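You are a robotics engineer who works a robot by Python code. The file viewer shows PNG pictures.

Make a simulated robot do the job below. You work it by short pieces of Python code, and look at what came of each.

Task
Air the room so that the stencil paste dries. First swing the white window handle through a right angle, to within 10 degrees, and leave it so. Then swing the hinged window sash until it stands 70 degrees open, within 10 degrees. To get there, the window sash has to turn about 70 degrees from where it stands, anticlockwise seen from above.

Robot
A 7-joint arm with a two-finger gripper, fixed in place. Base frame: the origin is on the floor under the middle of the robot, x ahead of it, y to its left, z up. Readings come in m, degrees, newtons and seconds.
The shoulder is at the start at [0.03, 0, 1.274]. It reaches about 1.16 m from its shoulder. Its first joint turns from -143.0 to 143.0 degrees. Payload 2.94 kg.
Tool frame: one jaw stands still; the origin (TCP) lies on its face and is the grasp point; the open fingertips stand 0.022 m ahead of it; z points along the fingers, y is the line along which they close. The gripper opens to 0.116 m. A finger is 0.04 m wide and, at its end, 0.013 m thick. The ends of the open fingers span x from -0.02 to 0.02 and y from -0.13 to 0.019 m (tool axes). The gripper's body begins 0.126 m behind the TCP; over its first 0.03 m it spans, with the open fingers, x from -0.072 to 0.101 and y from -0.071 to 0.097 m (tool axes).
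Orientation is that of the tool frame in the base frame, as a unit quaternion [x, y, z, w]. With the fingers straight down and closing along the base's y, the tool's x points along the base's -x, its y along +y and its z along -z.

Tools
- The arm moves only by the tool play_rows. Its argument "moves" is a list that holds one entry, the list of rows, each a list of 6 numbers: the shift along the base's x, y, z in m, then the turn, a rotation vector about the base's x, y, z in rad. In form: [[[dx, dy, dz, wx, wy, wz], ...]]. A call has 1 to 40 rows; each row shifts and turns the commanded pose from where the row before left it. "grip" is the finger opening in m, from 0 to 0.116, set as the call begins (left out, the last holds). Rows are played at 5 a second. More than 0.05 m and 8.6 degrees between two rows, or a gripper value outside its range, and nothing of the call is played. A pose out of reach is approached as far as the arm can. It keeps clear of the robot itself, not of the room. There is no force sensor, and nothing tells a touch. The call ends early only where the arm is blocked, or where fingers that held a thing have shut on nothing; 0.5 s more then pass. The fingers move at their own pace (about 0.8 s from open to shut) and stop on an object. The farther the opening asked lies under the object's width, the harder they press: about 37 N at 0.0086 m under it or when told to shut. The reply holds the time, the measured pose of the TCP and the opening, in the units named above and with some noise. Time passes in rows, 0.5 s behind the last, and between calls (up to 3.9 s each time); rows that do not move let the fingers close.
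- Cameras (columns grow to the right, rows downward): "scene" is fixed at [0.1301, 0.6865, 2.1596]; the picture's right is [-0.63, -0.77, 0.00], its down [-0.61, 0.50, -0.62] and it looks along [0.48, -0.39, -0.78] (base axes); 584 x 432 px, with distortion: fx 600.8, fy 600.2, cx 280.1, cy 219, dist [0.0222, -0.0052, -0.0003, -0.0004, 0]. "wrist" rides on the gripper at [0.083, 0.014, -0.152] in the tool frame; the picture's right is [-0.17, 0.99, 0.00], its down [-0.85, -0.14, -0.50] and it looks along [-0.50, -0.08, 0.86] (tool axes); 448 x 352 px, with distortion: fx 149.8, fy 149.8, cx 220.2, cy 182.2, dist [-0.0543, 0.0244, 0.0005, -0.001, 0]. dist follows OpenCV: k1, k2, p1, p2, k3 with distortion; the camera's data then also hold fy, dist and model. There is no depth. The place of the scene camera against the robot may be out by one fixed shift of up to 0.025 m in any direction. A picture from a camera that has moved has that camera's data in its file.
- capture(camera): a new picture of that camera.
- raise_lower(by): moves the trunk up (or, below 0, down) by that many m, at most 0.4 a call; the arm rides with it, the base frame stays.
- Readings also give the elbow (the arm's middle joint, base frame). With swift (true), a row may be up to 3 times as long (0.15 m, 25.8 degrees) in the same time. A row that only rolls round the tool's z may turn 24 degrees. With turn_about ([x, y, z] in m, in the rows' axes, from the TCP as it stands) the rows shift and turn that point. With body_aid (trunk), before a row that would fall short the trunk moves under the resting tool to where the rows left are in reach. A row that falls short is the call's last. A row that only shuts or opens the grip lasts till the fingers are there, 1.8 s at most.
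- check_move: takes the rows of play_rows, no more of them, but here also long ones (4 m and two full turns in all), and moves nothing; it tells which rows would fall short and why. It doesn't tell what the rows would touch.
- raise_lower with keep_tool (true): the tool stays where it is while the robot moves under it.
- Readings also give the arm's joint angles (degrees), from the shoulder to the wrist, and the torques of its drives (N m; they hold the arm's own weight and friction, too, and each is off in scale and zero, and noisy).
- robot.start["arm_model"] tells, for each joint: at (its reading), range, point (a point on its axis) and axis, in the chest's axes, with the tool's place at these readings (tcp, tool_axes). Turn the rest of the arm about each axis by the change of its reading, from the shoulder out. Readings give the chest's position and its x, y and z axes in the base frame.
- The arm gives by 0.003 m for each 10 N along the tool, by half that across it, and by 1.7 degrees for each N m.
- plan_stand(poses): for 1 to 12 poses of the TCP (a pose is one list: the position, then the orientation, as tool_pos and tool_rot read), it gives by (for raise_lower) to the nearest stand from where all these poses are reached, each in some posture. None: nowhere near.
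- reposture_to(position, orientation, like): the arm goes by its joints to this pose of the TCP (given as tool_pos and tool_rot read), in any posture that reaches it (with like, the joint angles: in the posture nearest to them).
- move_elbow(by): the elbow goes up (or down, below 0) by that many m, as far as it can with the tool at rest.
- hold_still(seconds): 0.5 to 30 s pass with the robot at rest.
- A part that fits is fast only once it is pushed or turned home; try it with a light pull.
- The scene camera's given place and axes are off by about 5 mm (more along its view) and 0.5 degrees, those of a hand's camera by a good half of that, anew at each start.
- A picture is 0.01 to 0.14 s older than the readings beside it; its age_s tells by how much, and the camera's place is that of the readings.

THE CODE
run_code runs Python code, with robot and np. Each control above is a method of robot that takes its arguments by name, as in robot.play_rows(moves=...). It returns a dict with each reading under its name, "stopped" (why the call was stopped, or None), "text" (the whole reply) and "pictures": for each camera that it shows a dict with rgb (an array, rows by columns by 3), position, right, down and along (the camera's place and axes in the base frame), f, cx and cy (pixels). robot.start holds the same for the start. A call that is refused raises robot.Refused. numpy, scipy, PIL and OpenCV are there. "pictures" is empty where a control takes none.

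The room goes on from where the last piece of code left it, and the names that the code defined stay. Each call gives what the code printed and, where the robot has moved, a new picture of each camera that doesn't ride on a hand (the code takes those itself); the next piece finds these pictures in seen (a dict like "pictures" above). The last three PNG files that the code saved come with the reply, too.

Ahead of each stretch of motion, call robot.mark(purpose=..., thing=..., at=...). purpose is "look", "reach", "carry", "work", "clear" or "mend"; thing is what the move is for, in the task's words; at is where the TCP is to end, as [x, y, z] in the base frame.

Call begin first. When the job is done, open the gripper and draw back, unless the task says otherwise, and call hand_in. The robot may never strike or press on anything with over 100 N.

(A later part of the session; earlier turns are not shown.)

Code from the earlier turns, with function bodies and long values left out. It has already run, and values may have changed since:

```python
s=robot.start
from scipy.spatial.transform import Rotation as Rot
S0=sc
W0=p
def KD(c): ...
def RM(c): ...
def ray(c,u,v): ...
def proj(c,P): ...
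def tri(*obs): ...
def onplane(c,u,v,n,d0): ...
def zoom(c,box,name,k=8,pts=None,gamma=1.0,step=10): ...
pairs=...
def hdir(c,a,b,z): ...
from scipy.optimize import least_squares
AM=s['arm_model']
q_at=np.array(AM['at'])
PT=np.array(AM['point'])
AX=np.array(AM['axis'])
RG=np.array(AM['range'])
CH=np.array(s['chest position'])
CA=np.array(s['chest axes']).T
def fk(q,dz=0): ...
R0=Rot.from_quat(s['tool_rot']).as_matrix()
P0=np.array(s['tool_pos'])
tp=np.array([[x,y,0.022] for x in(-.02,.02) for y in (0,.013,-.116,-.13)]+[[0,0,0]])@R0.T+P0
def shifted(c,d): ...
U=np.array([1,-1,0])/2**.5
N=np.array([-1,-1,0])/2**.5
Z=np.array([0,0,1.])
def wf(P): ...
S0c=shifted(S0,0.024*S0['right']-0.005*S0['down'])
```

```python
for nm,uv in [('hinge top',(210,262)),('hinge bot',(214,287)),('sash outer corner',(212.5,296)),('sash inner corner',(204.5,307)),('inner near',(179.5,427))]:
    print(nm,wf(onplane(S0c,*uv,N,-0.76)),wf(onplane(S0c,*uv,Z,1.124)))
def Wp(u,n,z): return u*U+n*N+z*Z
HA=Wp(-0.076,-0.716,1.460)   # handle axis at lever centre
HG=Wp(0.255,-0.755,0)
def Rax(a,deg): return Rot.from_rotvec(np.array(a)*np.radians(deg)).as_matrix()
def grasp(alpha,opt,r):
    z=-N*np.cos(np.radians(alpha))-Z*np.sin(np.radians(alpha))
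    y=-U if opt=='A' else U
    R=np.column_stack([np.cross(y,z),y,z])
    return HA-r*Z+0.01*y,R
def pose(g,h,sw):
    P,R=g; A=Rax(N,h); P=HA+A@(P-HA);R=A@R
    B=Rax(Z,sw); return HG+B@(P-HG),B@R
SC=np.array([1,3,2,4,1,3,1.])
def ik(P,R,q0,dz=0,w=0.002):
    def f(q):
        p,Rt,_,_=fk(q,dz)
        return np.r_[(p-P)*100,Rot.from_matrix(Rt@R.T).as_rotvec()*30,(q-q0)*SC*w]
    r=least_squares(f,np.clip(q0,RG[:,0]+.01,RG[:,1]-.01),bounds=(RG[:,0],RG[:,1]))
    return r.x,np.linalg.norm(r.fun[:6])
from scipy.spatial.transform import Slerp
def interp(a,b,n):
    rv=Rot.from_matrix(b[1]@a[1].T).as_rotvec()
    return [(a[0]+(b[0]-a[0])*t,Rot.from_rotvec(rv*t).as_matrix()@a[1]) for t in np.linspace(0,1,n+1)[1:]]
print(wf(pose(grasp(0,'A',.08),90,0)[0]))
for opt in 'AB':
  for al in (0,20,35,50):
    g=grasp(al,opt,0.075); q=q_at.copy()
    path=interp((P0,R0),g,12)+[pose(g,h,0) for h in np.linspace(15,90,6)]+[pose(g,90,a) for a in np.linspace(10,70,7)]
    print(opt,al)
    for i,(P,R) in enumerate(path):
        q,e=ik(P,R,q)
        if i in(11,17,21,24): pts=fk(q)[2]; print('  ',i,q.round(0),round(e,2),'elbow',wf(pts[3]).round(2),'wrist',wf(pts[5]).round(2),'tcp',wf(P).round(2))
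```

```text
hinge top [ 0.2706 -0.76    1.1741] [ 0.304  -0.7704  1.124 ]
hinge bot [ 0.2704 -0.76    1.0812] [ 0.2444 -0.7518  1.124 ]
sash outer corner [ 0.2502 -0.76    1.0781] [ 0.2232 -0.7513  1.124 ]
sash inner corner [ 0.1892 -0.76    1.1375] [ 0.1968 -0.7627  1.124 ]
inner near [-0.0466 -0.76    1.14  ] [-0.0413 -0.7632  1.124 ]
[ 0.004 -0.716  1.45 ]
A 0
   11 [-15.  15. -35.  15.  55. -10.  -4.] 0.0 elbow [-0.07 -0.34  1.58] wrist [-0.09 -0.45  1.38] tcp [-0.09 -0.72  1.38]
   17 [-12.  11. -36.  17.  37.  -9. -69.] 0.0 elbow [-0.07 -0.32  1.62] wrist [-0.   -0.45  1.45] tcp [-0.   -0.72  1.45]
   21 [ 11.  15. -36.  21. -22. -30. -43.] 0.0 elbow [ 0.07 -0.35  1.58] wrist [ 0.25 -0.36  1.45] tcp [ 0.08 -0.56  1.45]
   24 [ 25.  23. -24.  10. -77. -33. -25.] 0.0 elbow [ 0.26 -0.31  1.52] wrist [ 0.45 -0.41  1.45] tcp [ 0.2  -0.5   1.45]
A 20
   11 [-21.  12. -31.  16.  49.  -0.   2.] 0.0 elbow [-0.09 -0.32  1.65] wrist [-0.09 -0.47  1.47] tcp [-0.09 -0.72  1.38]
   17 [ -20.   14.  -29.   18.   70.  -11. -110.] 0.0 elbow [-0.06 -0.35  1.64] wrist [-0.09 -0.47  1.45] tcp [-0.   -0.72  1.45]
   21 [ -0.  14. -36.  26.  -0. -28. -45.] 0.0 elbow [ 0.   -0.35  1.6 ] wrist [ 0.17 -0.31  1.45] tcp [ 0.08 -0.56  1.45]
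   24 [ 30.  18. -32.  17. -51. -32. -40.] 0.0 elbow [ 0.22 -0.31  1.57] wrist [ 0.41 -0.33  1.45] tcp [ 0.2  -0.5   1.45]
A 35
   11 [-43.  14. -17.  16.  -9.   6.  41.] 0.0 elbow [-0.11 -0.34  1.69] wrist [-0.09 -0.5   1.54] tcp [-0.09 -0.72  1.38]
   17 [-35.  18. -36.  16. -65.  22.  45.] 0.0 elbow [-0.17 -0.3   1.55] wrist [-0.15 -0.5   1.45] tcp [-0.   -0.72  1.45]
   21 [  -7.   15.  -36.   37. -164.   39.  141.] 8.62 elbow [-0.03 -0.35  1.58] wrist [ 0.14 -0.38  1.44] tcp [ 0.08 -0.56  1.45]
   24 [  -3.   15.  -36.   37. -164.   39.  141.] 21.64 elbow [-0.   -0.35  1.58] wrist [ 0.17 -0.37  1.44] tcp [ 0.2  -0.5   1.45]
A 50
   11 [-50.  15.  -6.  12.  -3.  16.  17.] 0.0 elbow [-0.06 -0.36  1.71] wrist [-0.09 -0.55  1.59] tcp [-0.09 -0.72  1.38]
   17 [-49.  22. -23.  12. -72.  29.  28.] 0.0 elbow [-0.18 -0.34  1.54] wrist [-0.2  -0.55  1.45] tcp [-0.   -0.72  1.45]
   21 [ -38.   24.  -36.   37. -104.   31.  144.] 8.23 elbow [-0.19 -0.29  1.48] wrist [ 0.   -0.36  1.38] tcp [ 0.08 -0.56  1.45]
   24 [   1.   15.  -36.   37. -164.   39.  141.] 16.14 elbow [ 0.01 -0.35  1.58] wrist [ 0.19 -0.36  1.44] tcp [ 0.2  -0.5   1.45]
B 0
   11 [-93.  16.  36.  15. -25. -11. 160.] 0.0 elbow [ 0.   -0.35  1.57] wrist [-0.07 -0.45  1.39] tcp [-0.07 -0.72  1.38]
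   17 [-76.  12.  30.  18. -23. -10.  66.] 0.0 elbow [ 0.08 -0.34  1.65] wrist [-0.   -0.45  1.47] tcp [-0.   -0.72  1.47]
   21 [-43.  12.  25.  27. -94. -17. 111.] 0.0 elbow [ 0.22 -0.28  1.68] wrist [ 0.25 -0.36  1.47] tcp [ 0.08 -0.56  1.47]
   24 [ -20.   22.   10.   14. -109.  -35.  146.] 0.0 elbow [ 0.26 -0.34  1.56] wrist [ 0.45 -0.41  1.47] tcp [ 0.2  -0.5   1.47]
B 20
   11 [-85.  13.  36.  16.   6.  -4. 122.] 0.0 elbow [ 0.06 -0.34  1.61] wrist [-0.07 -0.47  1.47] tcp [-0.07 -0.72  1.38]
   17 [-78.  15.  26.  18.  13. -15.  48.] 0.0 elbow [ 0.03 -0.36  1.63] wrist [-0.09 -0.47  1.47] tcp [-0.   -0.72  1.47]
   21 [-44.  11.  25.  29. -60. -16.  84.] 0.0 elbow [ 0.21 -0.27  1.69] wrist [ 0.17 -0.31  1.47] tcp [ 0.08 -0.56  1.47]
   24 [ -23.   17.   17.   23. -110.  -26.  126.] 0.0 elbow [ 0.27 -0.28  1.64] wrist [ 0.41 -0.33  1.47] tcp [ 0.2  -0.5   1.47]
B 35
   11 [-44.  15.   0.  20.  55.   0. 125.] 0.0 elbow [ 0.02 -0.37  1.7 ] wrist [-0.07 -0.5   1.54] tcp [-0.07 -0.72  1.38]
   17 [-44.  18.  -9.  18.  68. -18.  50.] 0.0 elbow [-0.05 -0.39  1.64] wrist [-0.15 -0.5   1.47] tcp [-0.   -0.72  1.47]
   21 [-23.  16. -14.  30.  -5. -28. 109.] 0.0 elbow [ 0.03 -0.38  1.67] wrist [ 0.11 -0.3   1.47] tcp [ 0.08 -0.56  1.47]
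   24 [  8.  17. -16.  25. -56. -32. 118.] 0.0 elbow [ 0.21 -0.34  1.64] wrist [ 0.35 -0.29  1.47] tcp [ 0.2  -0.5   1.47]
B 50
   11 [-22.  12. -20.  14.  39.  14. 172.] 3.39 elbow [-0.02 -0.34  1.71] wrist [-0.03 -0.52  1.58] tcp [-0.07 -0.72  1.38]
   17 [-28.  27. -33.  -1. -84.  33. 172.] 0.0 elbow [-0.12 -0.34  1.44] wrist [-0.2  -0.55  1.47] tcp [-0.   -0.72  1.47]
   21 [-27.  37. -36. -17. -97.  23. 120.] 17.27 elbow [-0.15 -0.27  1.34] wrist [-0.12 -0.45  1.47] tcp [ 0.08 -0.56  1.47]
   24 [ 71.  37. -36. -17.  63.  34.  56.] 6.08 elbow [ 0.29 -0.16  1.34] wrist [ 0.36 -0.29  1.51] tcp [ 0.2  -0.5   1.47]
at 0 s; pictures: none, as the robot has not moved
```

```python
def clear(q,dz,sw):
    p,R,pts,_=fk(q,dz)
    chain=np.vstack([pts[1:]]); sm=np.vstack([np.linspace(chain[i],chain[i+1],8) for i in range(len(chain)-1)])
    B=Rax(Z,sw); e=B@(-U); d=sm-HG; d[:,2]=0
    t=np.clip(d@e,0,0.37); ds=np.linalg.norm(d-np.outer(t,e),axis=1).min()
    return round(ds,3),round(0.505-(sm@U).max(),3)
for dz in (-0.15,-0.25,-0.35):
  for al in (25,35):
    g=grasp(al,'A',0.078); q=q_at.copy()
    path=interp((P0+[0,0,dz],R0),g,12)+[pose(g,h,0) for h in np.linspace(15,90,6)]+[pose(g,90,a) for a in np.linspace(10,70,7)]
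    print(dz,al)
    for i,(P,R) in enumerate(path):
        q0=q.copy(); q0[2]*=0.7
        q,e=ik(P,R,q0,dz)
        if i in(5,11,14,17,19,21,24): pts=fk(q,dz)[2]; print('  ',i,q.round(0),round(e,2),'elbow',wf(pts[3]).round(2),'wrist',wf(pts[5]).round(2),clear(q,dz,max(0,(i-17)*10)))
def q4(R): return Rot.from_matrix(R).as_quat()
g=grasp(30,'A',0.078)
ps=[g,pose(g,45,0),pose(g,90,0),pose(g,90,25),pose(g,90,50),pose(g,90,72)]
print(robot.plan_stand(poses=[list(P)+list(q4(R)) for P,R in ps]))
```

```text
-0.15 25
   5 [-60.   5.  -5.  15.  -7.  25.  46.] 0.0 elbow [-0.08 -0.21  1.68] wrist [-0.13 -0.42  1.62] (np.float64(0.303), np.float64(0.488))
   11 [-51.  10. -12.  17. -22.   7.  48.] 0.0 elbow [-0.11 -0.29  1.61] wrist [-0.09 -0.48  1.49] (np.float64(0.223), np.float64(0.486))
   14 [-42.  11. -26.  17. -41.  10.  48.] 0.0 elbow [-0.17 -0.27  1.54] wrist [-0.11 -0.48  1.48] (np.float64(0.223), np.float64(0.484))
   17 [-34.  11. -36.  19. -65.  13.  46.] 0.0 elbow [-0.18 -0.26  1.48] wrist [-0.11 -0.48  1.45] (np.float64(0.223), np.float64(0.473))
   19 [-28.   6. -26.  24.  12.  -9. -53.] 0.0 elbow [-0.12 -0.25  1.6 ] wrist [ 0.01 -0.37  1.45] (np.float64(0.223), np.float64(0.473))
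   21 [-20.   9. -14.  29. -26. -23. -51.] 0.0 elbow [ 0.01 -0.3   1.62] wrist [ 0.15 -0.31  1.45] (np.float64(0.198), np.float64(0.351))
   24 [ -0.  13.  -6.  23. -78. -30. -41.] 0.0 elbow [ 0.21 -0.29  1.58] wrist [ 0.39 -0.32  1.45] (np.float64(0.139), np.float64(0.114))
-0.15 35
   5 [-59.   6.  -4.  13.  -6.  28.  42.] 0.0 elbow [-0.07 -0.22  1.68] wrist [-0.12 -0.44  1.64] (np.float64(0.288), np.float64(0.488))
   11 [-59.  10.  -2.  14. -17.  13.  25.] 0.0 elbow [-0.07 -0.3   1.63] wrist [-0.09 -0.5   1.53] (np.float64(0.205), np.float64(0.488))
   14 [-56.  12. -14.  15. -45.  17.  32.] 0.0 elbow [-0.15 -0.29  1.58] wrist [-0.13 -0.5   1.5 ] (np.float64(0.205), np.float64(0.487))
   17 [-52.  14. -22.  19. -74.  20.  38.] 0.0 elbow [-0.19 -0.29  1.52] wrist [-0.15 -0.5   1.45] (np.float64(0.205), np.float64(0.486))
   19 [ -74.    6.   26.   37. -164.   34.   42.] 0.13 elbow [ 0.1  -0.27  1.6 ] wrist [-0.04 -0.38  1.45] (np.float64(0.204), np.float64(0.406))
   21 [ -54.   -2.   36.   37. -164.   19.   10.] 5.55 elbow [ 0.24 -0.14  1.56] wrist [ 0.11 -0.32  1.52] (np.float64(0.192), np.float64(0.267))
   24 [ -30.    5.   30.   27. -125.  -13.  -37.] 0.0 elbow [ 0.27 -0.13  1.58] wrist [ 0.36 -0.29  1.45] (np.float64(0.205), np.float64(0.149))
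-0.25 25
   5 [-60.   5.  -5.  13.  -7.  29.  43.] 0.0 elbow [-0.08 -0.2   1.59] wrist [-0.13 -0.42  1.57] (np.float64(0.303), np.float64(0.488))
   11 [-59.   8.  -3.  14. -20.  13.  28.] 0.0 elbow [-0.07 -0.26  1.56] wrist [-0.09 -0.48  1.49] (np.float64(0.223), np.float64(0.488))
   14 [-55.   9. -12.  15. -43.  14.  23.] 0.0 elbow [-0.13 -0.26  1.53] wrist [-0.11 -0.48  1.48] (np.float64(0.223), np.float64(0.487))
   17 [-44.   9. -24.  18. -66.  14.  24.] 0.0 elbow [-0.16 -0.26  1.47] wrist [-0.11 -0.48  1.45] (np.float64(0.223), np.float64(0.484))
   19 [-23.   1. -34.  21. -15.  -4.  -7.] 0.0 elbow [-0.16 -0.22  1.47] wrist [ 0.01 -0.37  1.45] (np.float64(0.223), np.float64(0.479))
   21 [-14.   4. -20.  26. -32. -19. -25.] 0.0 elbow [-0.04 -0.25  1.55] wrist [ 0.15 -0.31  1.45] (np.float64(0.223), np.float64(0.351))
   24 [  2.  10.  -7.  20. -77. -30. -21.] 0.0 elbow [ 0.18 -0.26  1.52] wrist [ 0.39 -0.32  1.45] (np.float64(0.142), np.float64(0.114))
-0.25 35
   5 [-59.   6.  -4.  11.  -6.  32.  40.] 0.0 elbow [-0.07 -0.22  1.58] wrist [-0.12 -0.44  1.59] (np.float64(0.288), np.float64(0.488))
   11 [-58.   9.  -1.  10. -12.  20.  16.] 0.0 elbow [-0.05 -0.28  1.55] wrist [-0.09 -0.5   1.53] (np.float64(0.205), np.float64(0.487))
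   14 [-57.  10. -10.  11. -37.  21.   8.] 0.0 elbow [-0.12 -0.28  1.52] wrist [-0.13 -0.5   1.5 ] (np.float64(0.205), np.float64(0.487))
   17 [-52.  11. -18.  15. -65.  20.  10.] 0.0 elbow [-0.17 -0.28  1.47] wrist [-0.15 -0.5   1.45] (np.float64(0.205), np.float64(0.486))
   19 [-28.   1. -36.  20. -16.   2.  -2.] 0.0 elbow [-0.18 -0.2   1.45] wrist [-0.04 -0.38  1.45] (np.float64(0.205), np.float64(0.48))
   21 [-19.   2. -23.  27. -24. -15. -25.] 0.0 elbow [-0.08 -0.23  1.54] wrist [ 0.11 -0.3   1.45] (np.float64(0.205), np.float64(0.396))
   24 [  1.   8.  -7.  23. -71. -27. -27.] 0.0 elbow [ 0.16 -0.25  1.55] wrist [ 0.36 -0.29  1.45] (np.float64(0.138), np.float64(0.149))
-0.35 25
   5 [-59.   5.  -5.   9.  -7.  33.  40.] 0.0 elbow [-0.07 -0.2   1.49] wrist [-0.13 -0.42  1.52] (np.float64(0.303), np.float64(0.488))
   11 [-58.   8.  -2.   8. -13.  21.  15.] 0.0 elbow [-0.05 -0.26  1.46] wrist [-0.09 -0.48  1.49] (np.float64(0.223), np.float64(0.487))
   14 [-56.   8.  -8.   9. -32.  20.  -4.] 0.0 elbow [-0.09 -0.25  1.45] wrist [-0.11 -0.48  1.48] (np.float64(0.223), np.float64(0.487))
   17 [-51.   8. -14.  12. -55.  17. -15.] 0.0 elbow [-0.13 -0.25  1.43] wrist [-0.11 -0.48  1.45] (np.float64(0.223), np.float64(0.486))
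   19 [-39.   2. -16.  20. -39.   1. -19.] 0.0 elbow [-0.1  -0.17  1.48] wrist [ 0.01 -0.37  1.45] (np.float64(0.223), np.float64(0.483))
   21 [-35.   1.  -2.  24. -65.  -9. -23.] 0.0 elbow [ 0.02 -0.14  1.52] wrist [ 0.15 -0.31  1.45] (np.float64(0.223), np.float64(0.351))
   24 [ -15.    8.    6.   16. -101.  -27.   -0.] 0.0 elbow [ 0.19 -0.22  1.45] wrist [ 0.39 -0.32  1.45] (np.float64(0.166), np.float64(0.114))
-0.35 35
   5 [-58.   6.  -4.   7.  -6.  36.  38.] 0.0 elbow [-0.07 -0.23  1.48] wrist [-0.12 -0.44  1.54] (np.float64(0.288), np.float64(0.487))
   11 [-55.  11.  -2.  -0.  -8.  31.   9.] 0.0 elbow [-0.05 -0.31  1.42] wrist [-0.09 -0.5   1.53] (np.float64(0.205), np.float64(0.487))
   14 [-50.  11. -10.   1. -29.  30. -13.] 0.0 elbow [-0.1 -0.3  1.4] wrist [-0.13 -0.5   1.5 ] (np.float64(0.205), np.float64(0.486))
   17 [-46.  10. -18.   7. -49.  24. -24.] 0.0 elbow [-0.13 -0.28  1.39] wrist [-0.15 -0.5   1.45] (np.float64(0.205), np.float64(0.485))
   19 [-39.   2. -20.  19. -34.   7. -17.] 0.0 elbow [-0.13 -0.17  1.46] wrist [-0.04 -0.38  1.45] (np.float64(0.205), np.float64(0.483))
   21 [-37.  -0.  -6.  24. -52.  -5. -28.] 0.0 elbow [-0.02 -0.13  1.52] wrist [ 0.11 -0.3   1.45] (np.float64(0.205), np.float64(0.396))
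   24 [-16.   5.   6.  20. -99. -22.  -9.] 0.0 elbow [ 0.16 -0.18  1.48] wrist [ 0.36 -0.29  1.45] (np.float64(0.186), np.float64(0.149))
{'stopped': None, 'text': 'by: -0.2', 'by': -0.2, 'pictures': {}}
at 0 s; pictures: scene
```

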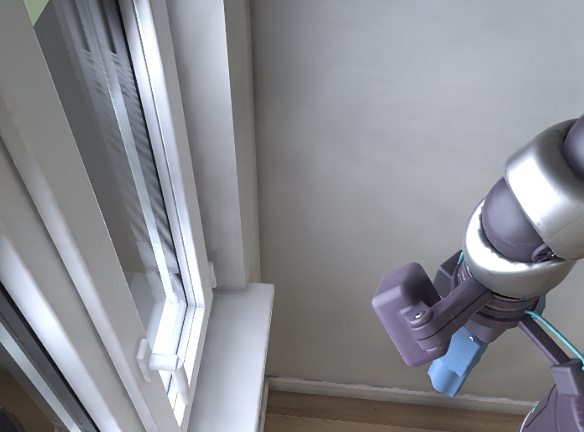

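```python
robot.mark(purpose='reach',thing='white window handle',at=[0.212,0.361,1.277])
r=robot.raise_lower(by=-0.30); print(r['text'])
def cap(c='wrist'): return robot.capture(camera=c)['pictures'][c]
def cur(r): return np.array(r['tool_pos']),Rot.from_quat(r['tool_rot']).as_matrix()
W1=cap(); S1=cap('scene'); r1=r
zoom(W1,(0,0,448,352),'a.png',3,step=20)
def rows_of(start,path):
    out=[];P,R=start
    for P2,R2 in path:
        out.append([float(x) for x in np.r_[P2-P,Rot.from_matrix(R2@R.T).as_rotvec()]]);P,R=P2,R2
    return out
g=grasp(30,'A',0.078)
path=interp(cur(r),g,6)+[pose(g,h,0) for h in np.linspace(10,90,9)]+[pose(g,90,a) for a in np.linspace(5,75,15)]
print(robot.check_move(moves=[rows_of(cur(r),path)])['text'])
```

```text
time: 4.2
tool_pos: [0.2132, 0.3609, 1.2774]
tool_rot: [0.0, 1.0, 0.0, 0.0]
width: 0.1159
joint angles: [-55.3, 3.7, -3.6, 13.1, 8.0, 38.7, 60.3]
joint torques: [-1.13, -8.87, 1.49, -5.48, -0.05, 0.23, -0.07]
elbow: [0.1012, 0.1638, 1.5514]
trunk travel left (down, up): [-0.152, 0.338]
chest position: [0.0018, 0.001, 1.0595]
chest axes: [[1.0, 0.0, -0.0006], [0.0, 1.0, -0.0012], [0.0006, 0.0012, 1.0]]
every row is in reach
at 4 s; pictures: scene, a.png
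```

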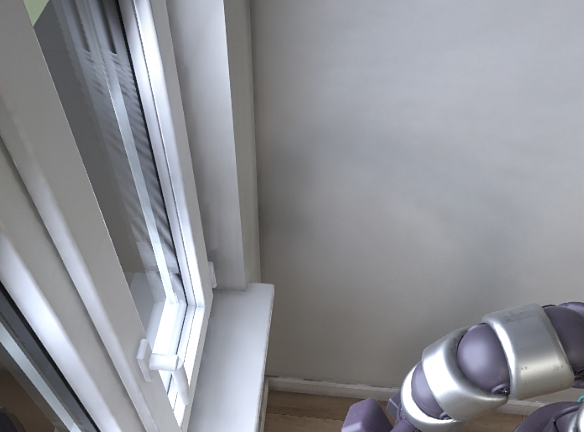

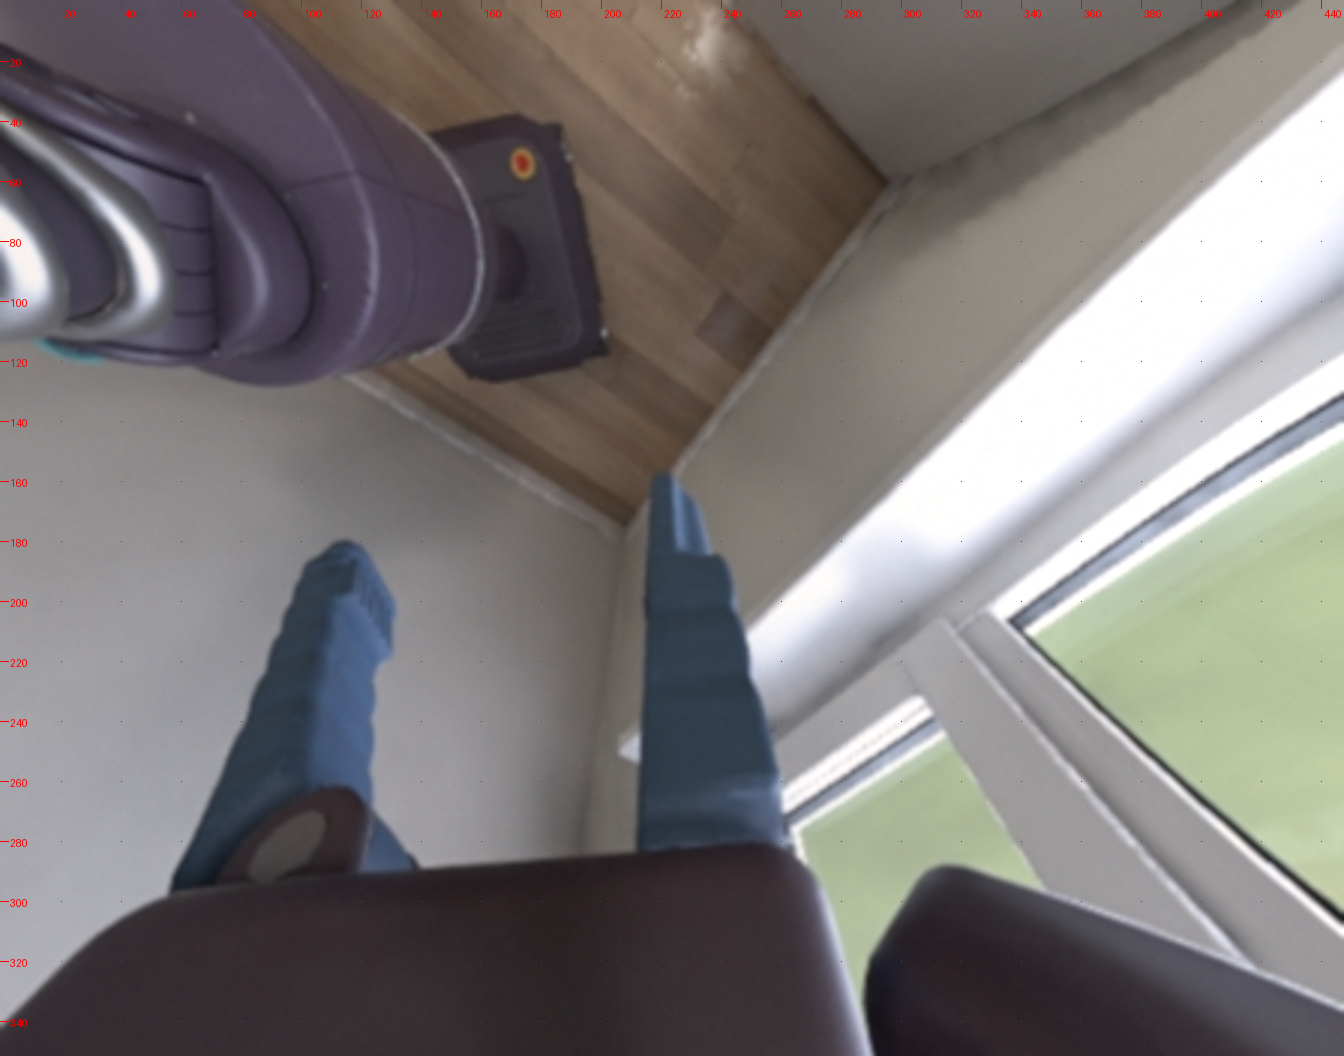

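```python
def nsteps(a,b,dl=0.03,da=6):
    return int(max(1,np.ceil(np.linalg.norm(b[0]-a[0])/dl),np.ceil(np.degrees(Rot.from_matrix(b[1]@a[1].T).magnitude())/da)))
pre=(g[0]+0.13*N-0.012*U,g[1])
c=cur(r1)
robot.mark(purpose='reach',thing='white window handle',at=[float(x) for x in pre[0]])
r=robot.play_rows(moves=[rows_of(c,interp(c,pre,nsteps(c,pre)))],grip=0.065); print(r['text']); r2=r
print(pre[0],q4(pre[1]))
W2=cap(); S2=cap('scene')
zoom(W2,(0,0,448,352),'a.png',3,step=20,pts=proj(W2,[HA,HA-0.125*Z,HG+1.13*Z]))
```

```text
time: 8.0
tool_pos: [0.3438, 0.4811, 1.3812]
tool_rot: [-0.329, 0.802, 0.193, 0.461]
width: 0.065
joint angles: [-58.9, -2.4, -6.7, 23.6, -6.5, 11.6, 23.3]
joint torques: [-1.09, -7.05, 1.01, -7.2, -0.73, -1.23, -0.09]
elbow: [0.0302, 0.105, 1.539]
joints allow a turn about the tool's z of: [190.0, -230.0]
trunk travel left (down, up): [-0.152, 0.338]
chest position: [0.0016, 0.0007, 1.0594]
chest axes: [[1.0, 0.0, -0.0005], [0.0, 1.0, -0.0009], [0.0005, 0.0009, 1.0]]
[0.3451 0.4837 1.382 ] [-0.3314  0.8001  0.1913  0.4619]
at 8 s; pictures: scene, a.png
```

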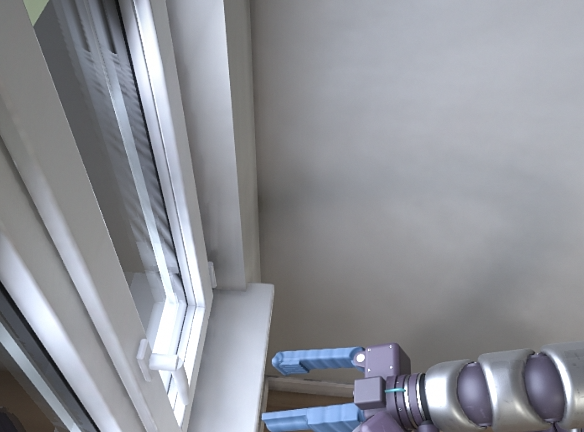

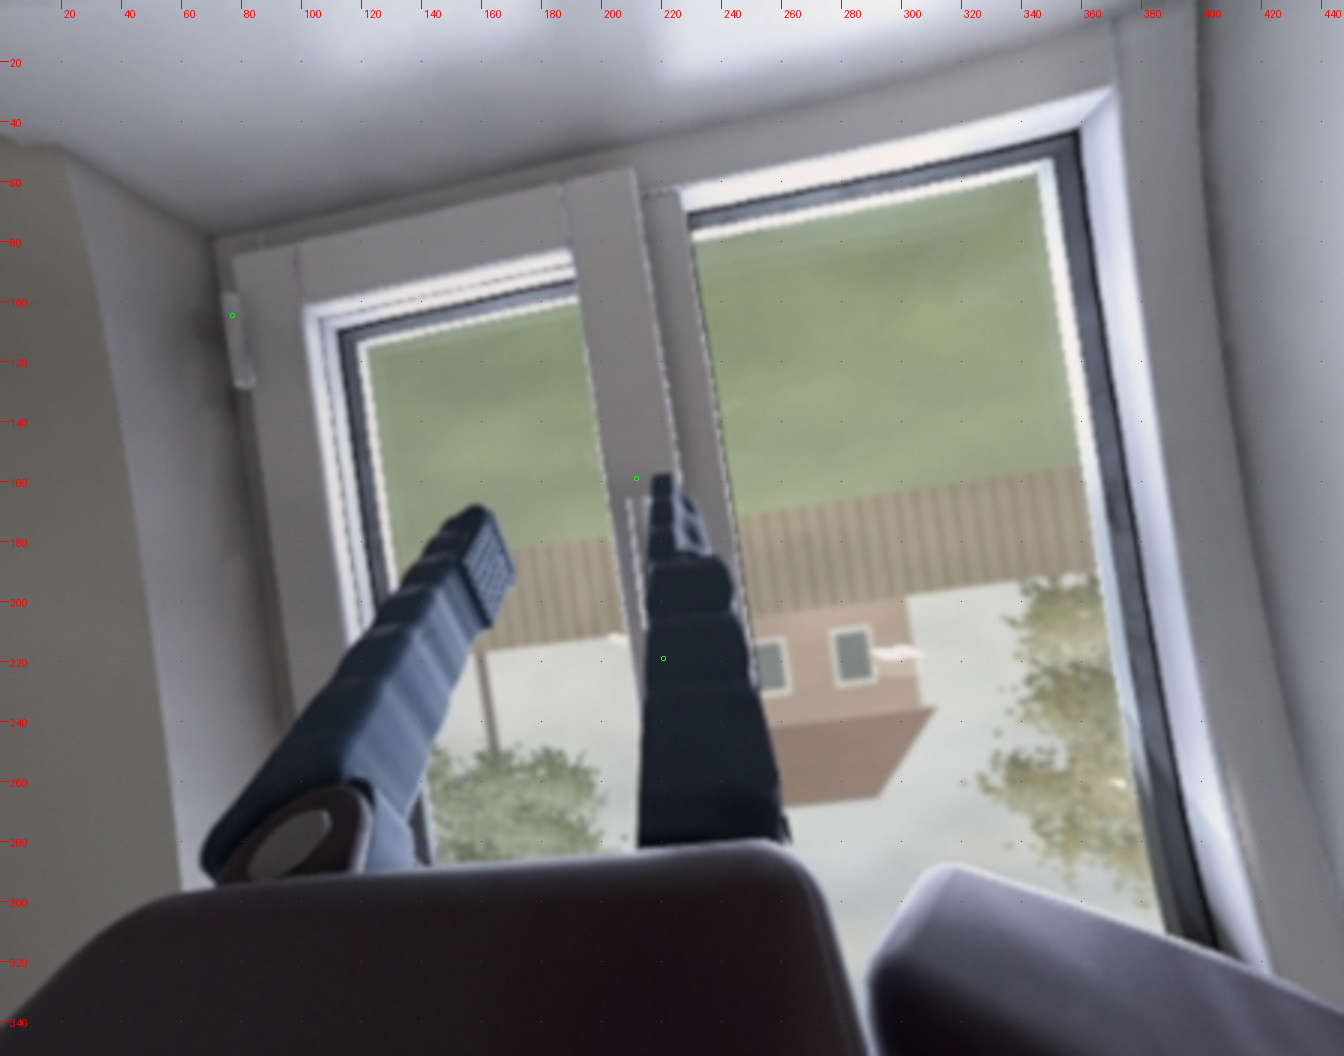

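```python
zoom(W2,(60,60,140,140),'a.png',12,gamma=0.9)
zoom(W2,(170,40,250,220),'b.png',7)
zoom(W1,(280,190,360,260),'c.png',12,gamma=1.5)
```

```text
at 8 s; pictures: a.png, b.png, c.png
```

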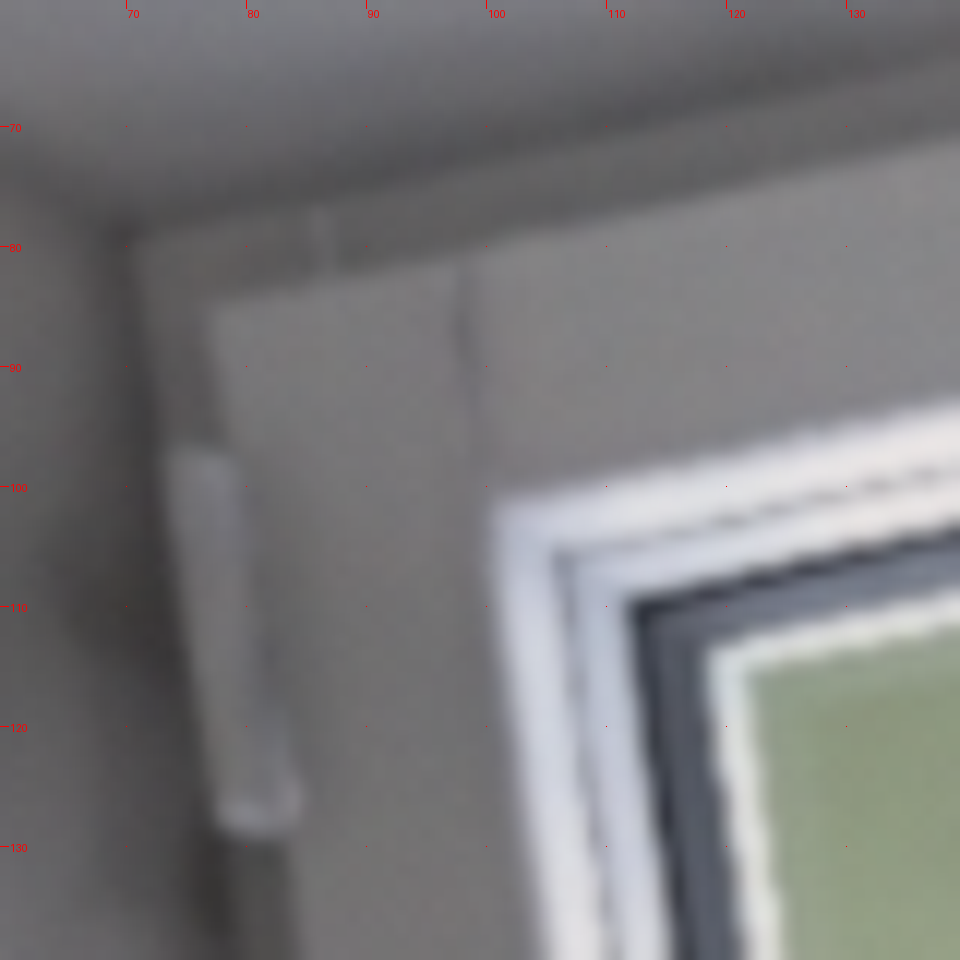

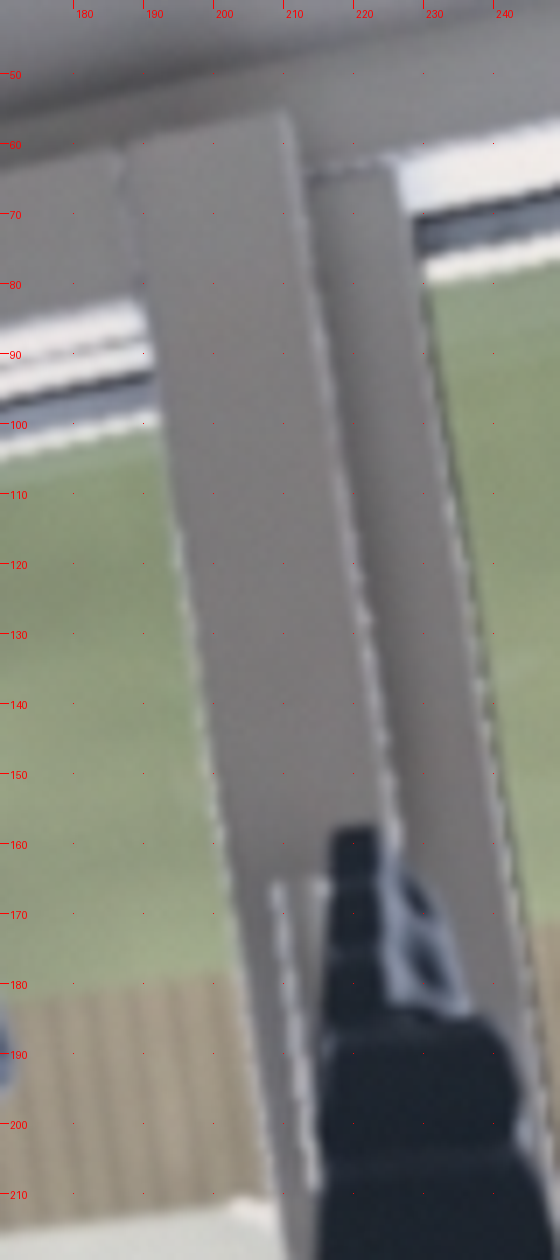

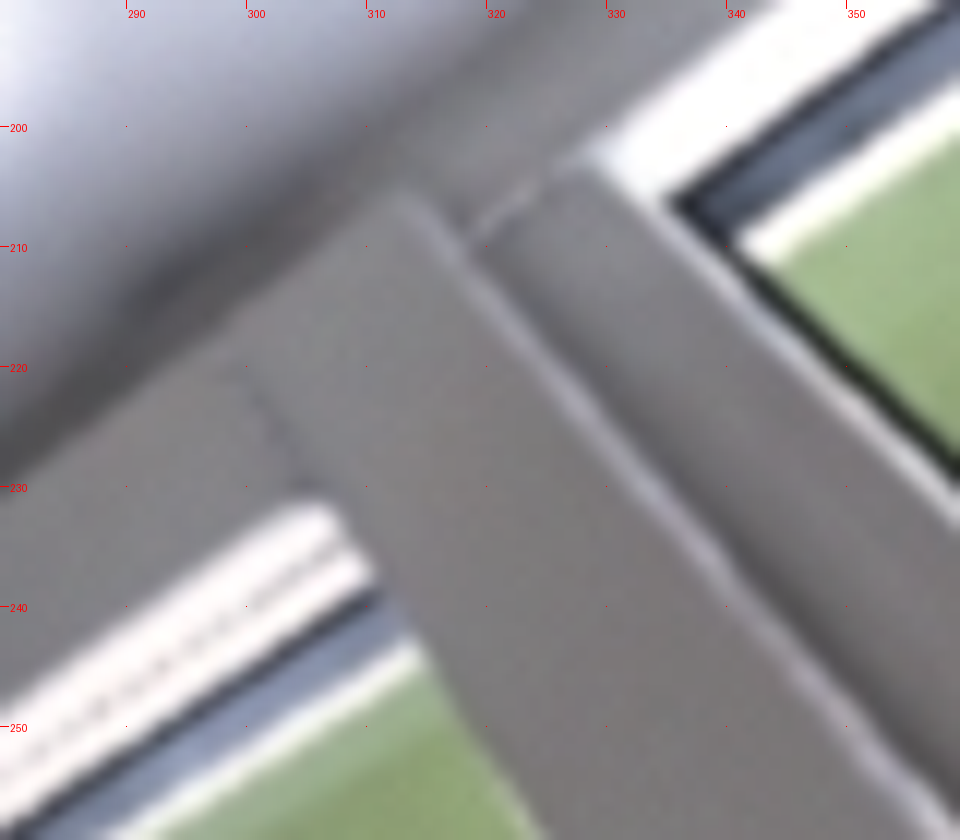

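```python
P2,R2=cur(r2)
tp=np.array([[x,y,0.022] for x in(-.02,.02) for y in (0,.007,-.065)]+[[-.02,0,-0.1]])@R2.T+P2
S2c=shifted(S2,S0c['position']-S0['position'])
zoom(S2,(250,330,400,432),'a.png',9,pts=proj(S2c,tp))
zoom(W2,(140,145,260,260),'b.png',9,pts=proj(W2,tp),gamma=0.7)
zoom(W0,(285,192,340,255),'c.png',16,gamma=1.8,step=5)
```

```text
at 8 s; pictures: a.png, b.png, c.png
```

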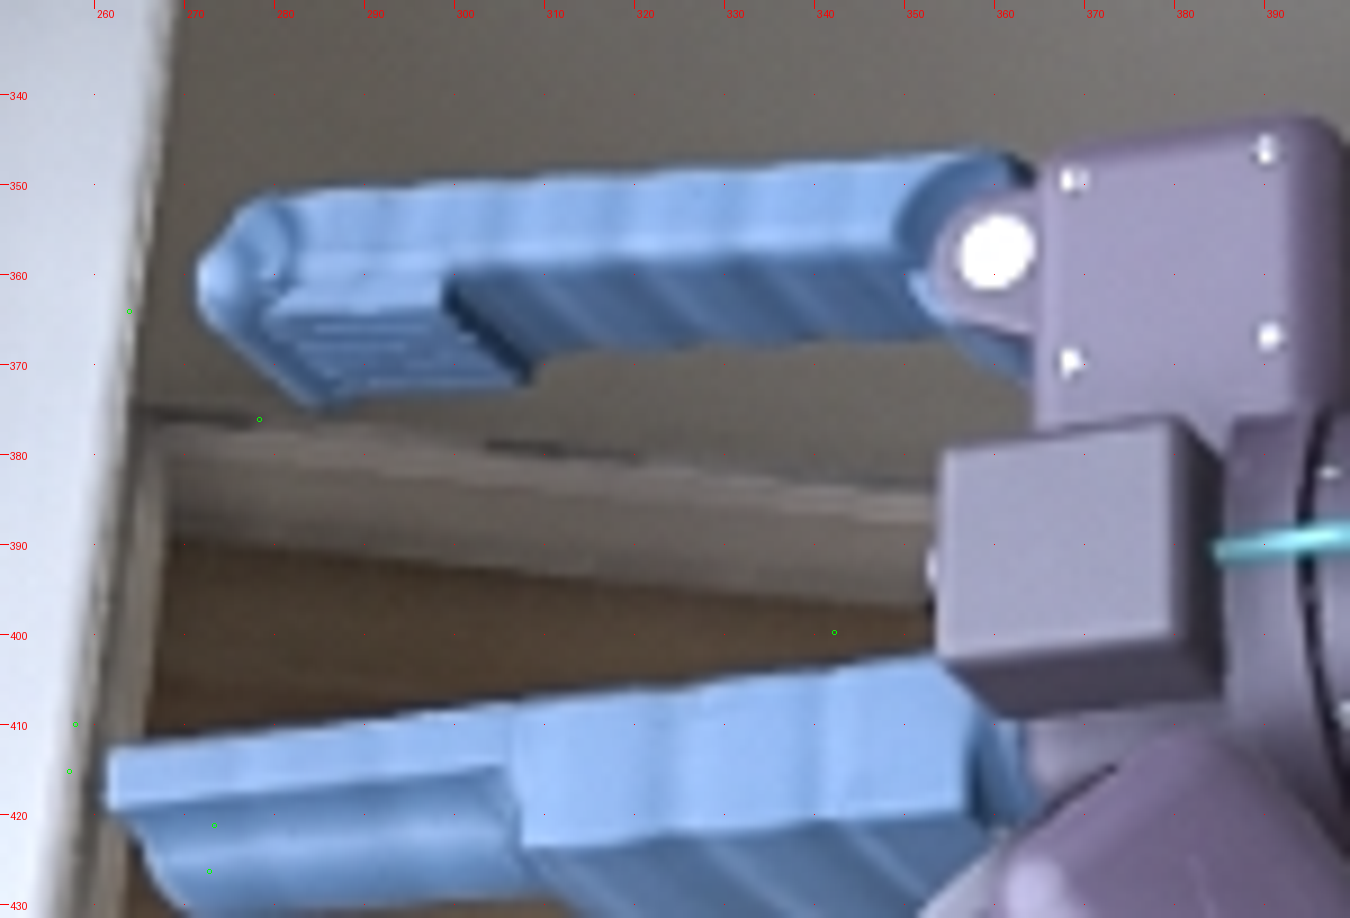

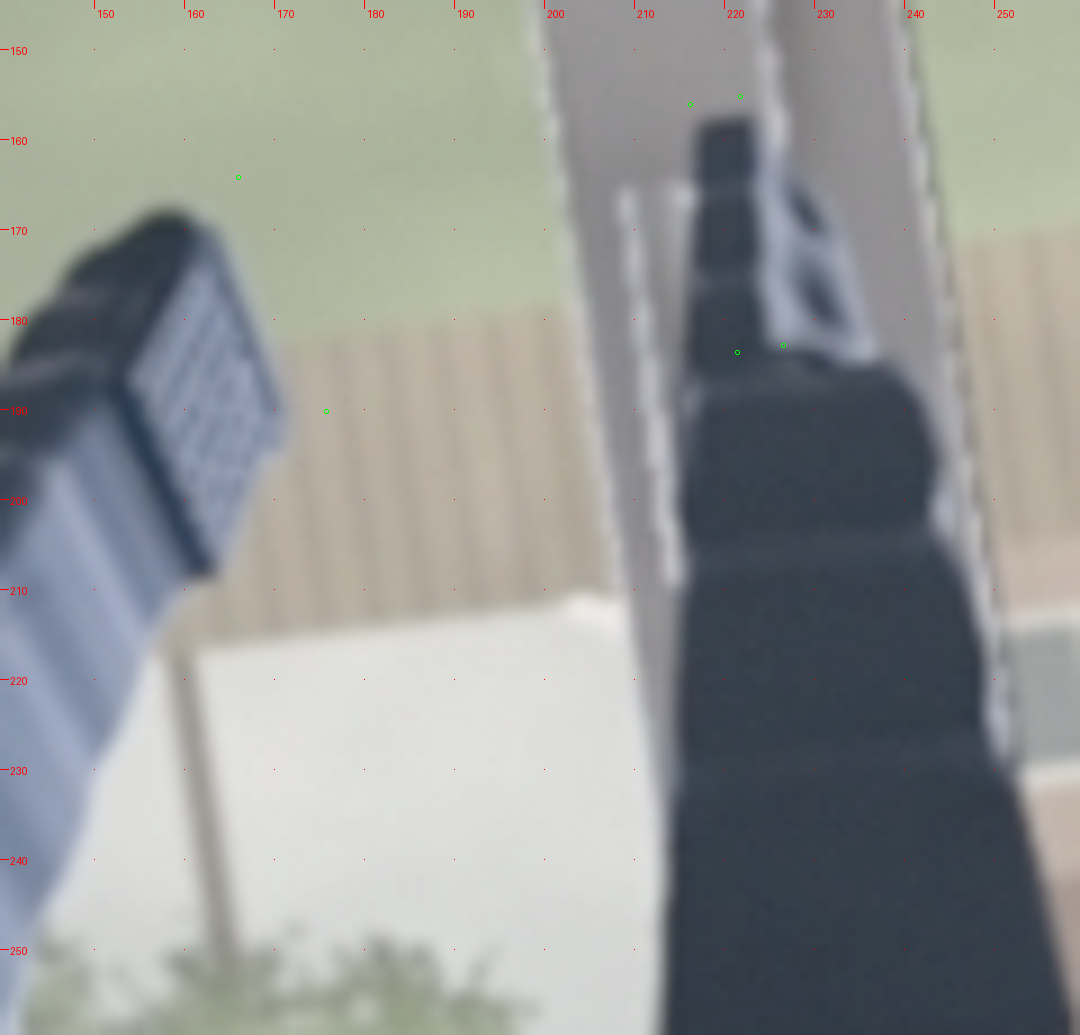

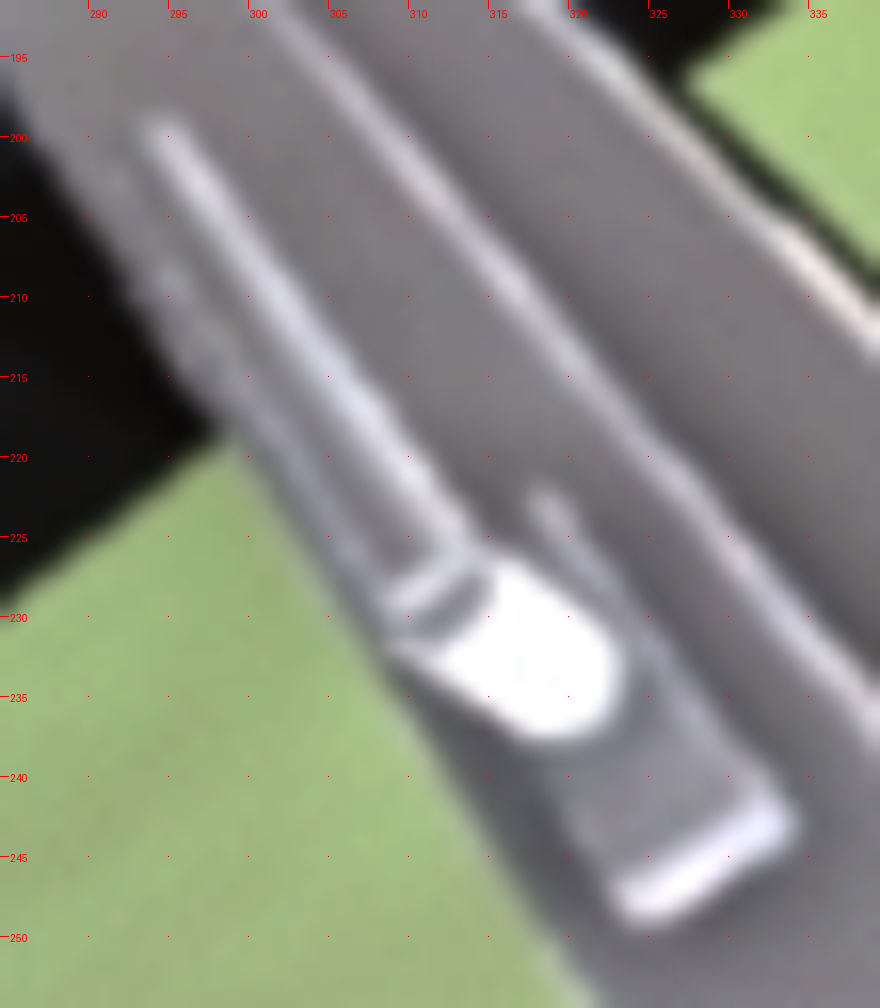

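```python
names=dict(yaw=0,ns=-0.76,uL=-0.11,uR=0.25,zB=1.08,uLi=-0.045,uRi=0.19,zBi=1.14,hu=0.26,hn=-0.755,hz0=1.1,hz1=1.19,
 mu=-0.14,mn=-0.78,mz=1.08,au=-0.077,az=1.46,ln=-0.716,lz=1.34,pw=0.015,ph=0.035,pn=-0.755,nn=-0.714,nr=0.01,fu=0.5,fn=-0.69,ft=0.008,fz=0.022,
 ku=-0.45,kz=1.08)
keys=list(names); x0=np.r_[np.zeros(12),[names[k] for k in keys]]; x0[0]=0.024
def corr(c,e):
    c=dict(c); M=RM(c); c['position']=np.array(c['position'])+M.T@e[:3]
    M2=Rot.from_rotvec(e[3:6]).as_matrix()@M; c['right'],c['down'],c['along']=M2; return c
def resid(x,verbose=False):
    m=dict(zip(keys,x[12:])); Ry=Rax(Z,m['yaw'])
    def w(u,n,z): return Ry@(Wp(u,n,z)-Wp(-0.077,-0.72,0))+Wp(-0.077,-0.72,0)
    S=corr(S0,x[:6]); A,B,C=[corr(c,x[6:12]) for c in (W0,W1,W2)]
    ob=[('olb',w(m['uL'],m['ns'],m['zB']),[(A,280.3,165.8),(B,313,205),(C,210.3,55.3)],0.7),
     ('ilb',w(m['uLi'],m['ns'],m['zBi']),[(A,275,180.5),(B,306,230.3),(C,189.7,82),(S,179.7,428)],0.7),
     ('irb',w(m['uRi'],m['ns'],m['zBi']),[(C,100.3,101),(S,204.7,307)],0.7),
     ('orb',w(m['uR'],m['ns'],m['zB']),[(C,76.8,84.8),(S,212.7,296)],1),
     ('ht',w(m['hu'],m['hn'],m['hz1']),[(C,81,128),(S,209,263)],1),
     ('hb',w(m['hu'],m['hn'],m['hz0']),[(C,76.2,97.5),(S,213,285.5)],1),
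     ('mul',w(m['mu'],m['mn'],m['mz']),[(A,289,163.5),(B,328,202),(C,225.5,62)],0.7),
     ('mul2',w(m['ku'],m['mn'],m['mz']),[(A,357,97),(C,371.5,28)],1.5),
     ('tip',w(m['au'],m['ln'],m['lz']),[(A,292.8,200),(C,212.3,165.2),(S,186.7,400)],1),
     ('pt',w(m['au'],m['pn'],m['az']+m['ph']),[(A,328.5,245),(S,141.7,349)],0.6),
     ('ptl',w(m['au']-m['pw'],m['pn'],m['az']+m['ph']),[(A,333.2,242),(S,139.3,359)],0.8),
     ('pbl',w(m['au']-m['pw'],m['pn'],m['az']-m['ph']),[(A,318.3,222),(S,148,381.3)],0.8),
     ('neck',w(m['au'],m['nn'],m['az']+m['nr']),[(A,313.5,231),(S,175.5,360)],1),
     ('floor',w(m['fu'],m['fn'],0),[(A,210,163),(B,208.5,174.5),(S,268,389.5)],1),
     ('f1',P2+R2@[-.02,0,m['fz']],[(S,261.5,412.3)],1),
     ('f2',P2+R2@[-.02,m['ft'],m['fz']],[(S,261.2,419.5)],1),
     ('f3',P0+R0@[.02,m['ft'],m['fz']],[(S,452.5,396.5)],1.5),
     ('f4',P0+R0@[-.02,m['ft'],m['fz']],[(S,427,372)],1.5),
     ('f5',P2+R2@[.02,0,m['fz']],[(C,217,158)],0.8),
     ('f6',P2+R2@[.02,m['ft'],m['fz']],[(C,223.3,157.3)],0.8)]
    out=[]
    for nm,P,os_,sg in ob:
        e=[proj(c,P)[0]-[u,v] for c,u,v in os_]
        if verbose: print(nm,np.round(e,1).tolist())
        out+=list(np.ravel(e)/sg)
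    out+=list(x[:3]/0.016)+list(x[3:6]/0.007)+list(x[6:9]/0.003)+list(x[9:12]/0.005)
    out+=[(m['fz']-0.022)/0.001,(m['nr']-0.01)/0.001,(m['au']-(m['uL']+m['uLi'])/2)/0.003]
    return np.array(out)
sol=least_squares(resid,x0,x_scale=0.01); resid(sol.x,True)
sd=np.sqrt(np.diag(np.linalg.pinv(sol.jac.T@sol.jac)))
print(sol.x[:12],sol.cost)
for k,v,e in zip(keys,sol.x[12:],sd[12:]): print(k,round(v,4),round(e,4))
```

```text
olb [[0.1, 0.2], [0.3, 0.1], [-0.1, -0.2]]
ilb [[-0.3, 0.3], [0.0, -0.1], [-0.5, -0.0], [-0.0, 0.5]]
irb [[0.2, 0.3], [0.2, -0.1]]
orb [[-0.1, -0.1], [-0.2, 0.1]]
ht [[-0.1, 0.2], [0.2, 0.2]]
hb [[-0.1, -0.0], [-0.3, -0.0]]
mul [[0.0, -0.2], [0.1, 0.4], [-0.0, -0.3]]
mul2 [[0.1, -0.4], [-0.2, -0.0]]
tip [[0.5, 0.6], [0.0, -0.4], [0.2, -0.2]]
pt [[-0.2, -0.0], [0.0, -0.0]]
ptl [[-0.1, 0.1], [-0.3, 0.1]]
pbl [[-0.2, 0.3], [0.2, 0.1]]
neck [[0.5, 0.4], [0.2, 0.3]]
floor [[-0.1, 0.5], [0.2, 0.3], [0.2, 0.2]]
f1 [[-0.1, -1.0]]
f2 [[-0.6, -1.5]]
f3 [[1.8, 2.5]]
f4 [[-1.0, -0.4]]
f5 [[-0.3, -0.1]]
f6 [[0.5, -0.6]]
[ 0.0165 -0.0123 -0.0146  0.0011 -0.0058 -0.0024 -0.0008 -0.0018 -0.0061
  0.0049 -0.0019 -0.0007] 12.310655601874492
yaw -0.4462 0.3081
ns -0.7677 0.0025
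uL -0.1054 0.0016
uR 0.261 0.0036
zB 1.0673 0.0028
uLi -0.0428 0.0015
uRi 0.2014 0.0029
zBi 1.1238 0.0025
hu 0.266 0.0037
hn -0.765 0.0031
hz0 1.1023 0.004
hz1 1.1854 0.0035
mu -0.1413 0.0016
mn -0.783 0.0063
mz 1.0796 0.0055
au -0.0746 0.0012
az 1.4646 0.0022
ln -0.7219 0.0021
lz 1.3452 0.0022
pw 0.0134 0.0009
ph 0.0333 0.001
pn -0.7601 0.0022
nn -0.7208 0.0023
nr 0.0099 0.0009
fu 0.5044 0.0064
fn -0.6891 0.0068
ft 0.0091 0.0011
fz 0.0212 0.0009
ku -0.4879 0.006
kz 21.0058 0.0
at 8 s; pictures: none, as the robot has not moved
```

```python
ES=sol.x[:6].copy(); EW=sol.x[6:12].copy()
HA=Wp(-0.0746,-0.722,1.4646); HG=Wp(0.266,-0.763,0)
g=(Wp(-0.0895,-0.726,1.4646-0.078),grasp(30,'A',0.078)[1])
c=cur(r2)
ts=[0.15,0.35,0.55,0.72,0.86,0.95,1]
rv=Rot.from_matrix(g[1]@c[1].T).as_rotvec()
path=[(c[0]+(g[0]-c[0])*t,Rot.from_rotvec(rv*t).as_matrix()@c[1]) for t in ts]
robot.mark(purpose='reach',thing='white window handle',at=[float(x) for x in g[0]])
r=robot.play_rows(moves=[rows_of(c,path)],grip=0.05); print(r['text']); r3=r
print(wf(g[0]),wf(r['tool_pos']),np.degrees(Rot.from_matrix(cur(r)[1]@g[1].T).as_rotvec()))
W3=cap(); S3=cap('scene')
mp=[HA,HA-0.12*Z,HA-0.12*Z+0.009*U,HA-0.12*Z-0.009*U,HA+0.009*U,HA-0.009*U,r['tool_pos']]
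zoom(W3,(150,120,270,290),'a.png',7,pts=proj(corr(W3,EW),mp),gamma=0.8)
zoom(S3,(120,320,260,432),'b.png',9,pts=proj(corr(S3,ES),mp))
```

```text
time: 10.6
tool_pos: [0.4493, 0.5775, 1.3881]
tool_rot: [-0.334, 0.799, 0.191, 0.462]
width: 0.0504
joint angles: [-54.6, 5.5, -3.2, 15.8, -10.2, 13.9, 18.4]
joint torques: [-1.14, -11.22, 0.78, -7.26, -0.61, -1.38, -0.09]
elbow: [0.1352, 0.2007, 1.5244]
joints allow a turn about the tool's z of: [170.0, -200.0]
trunk travel left (down, up): [-0.152, 0.338]
chest position: [0.002, 0.0013, 1.0594]
chest axes: [[1.0, 0.0, -0.0009], [0.0, 1.0, -0.0014], [0.0009, 0.0014, 1.0]]
[-0.0895 -0.726   1.3866] [-0.0907 -0.7261  1.3881] [-0.1418 -0.1336  0.2596]
at 11 s; pictures: scene, a.png, b.png
```

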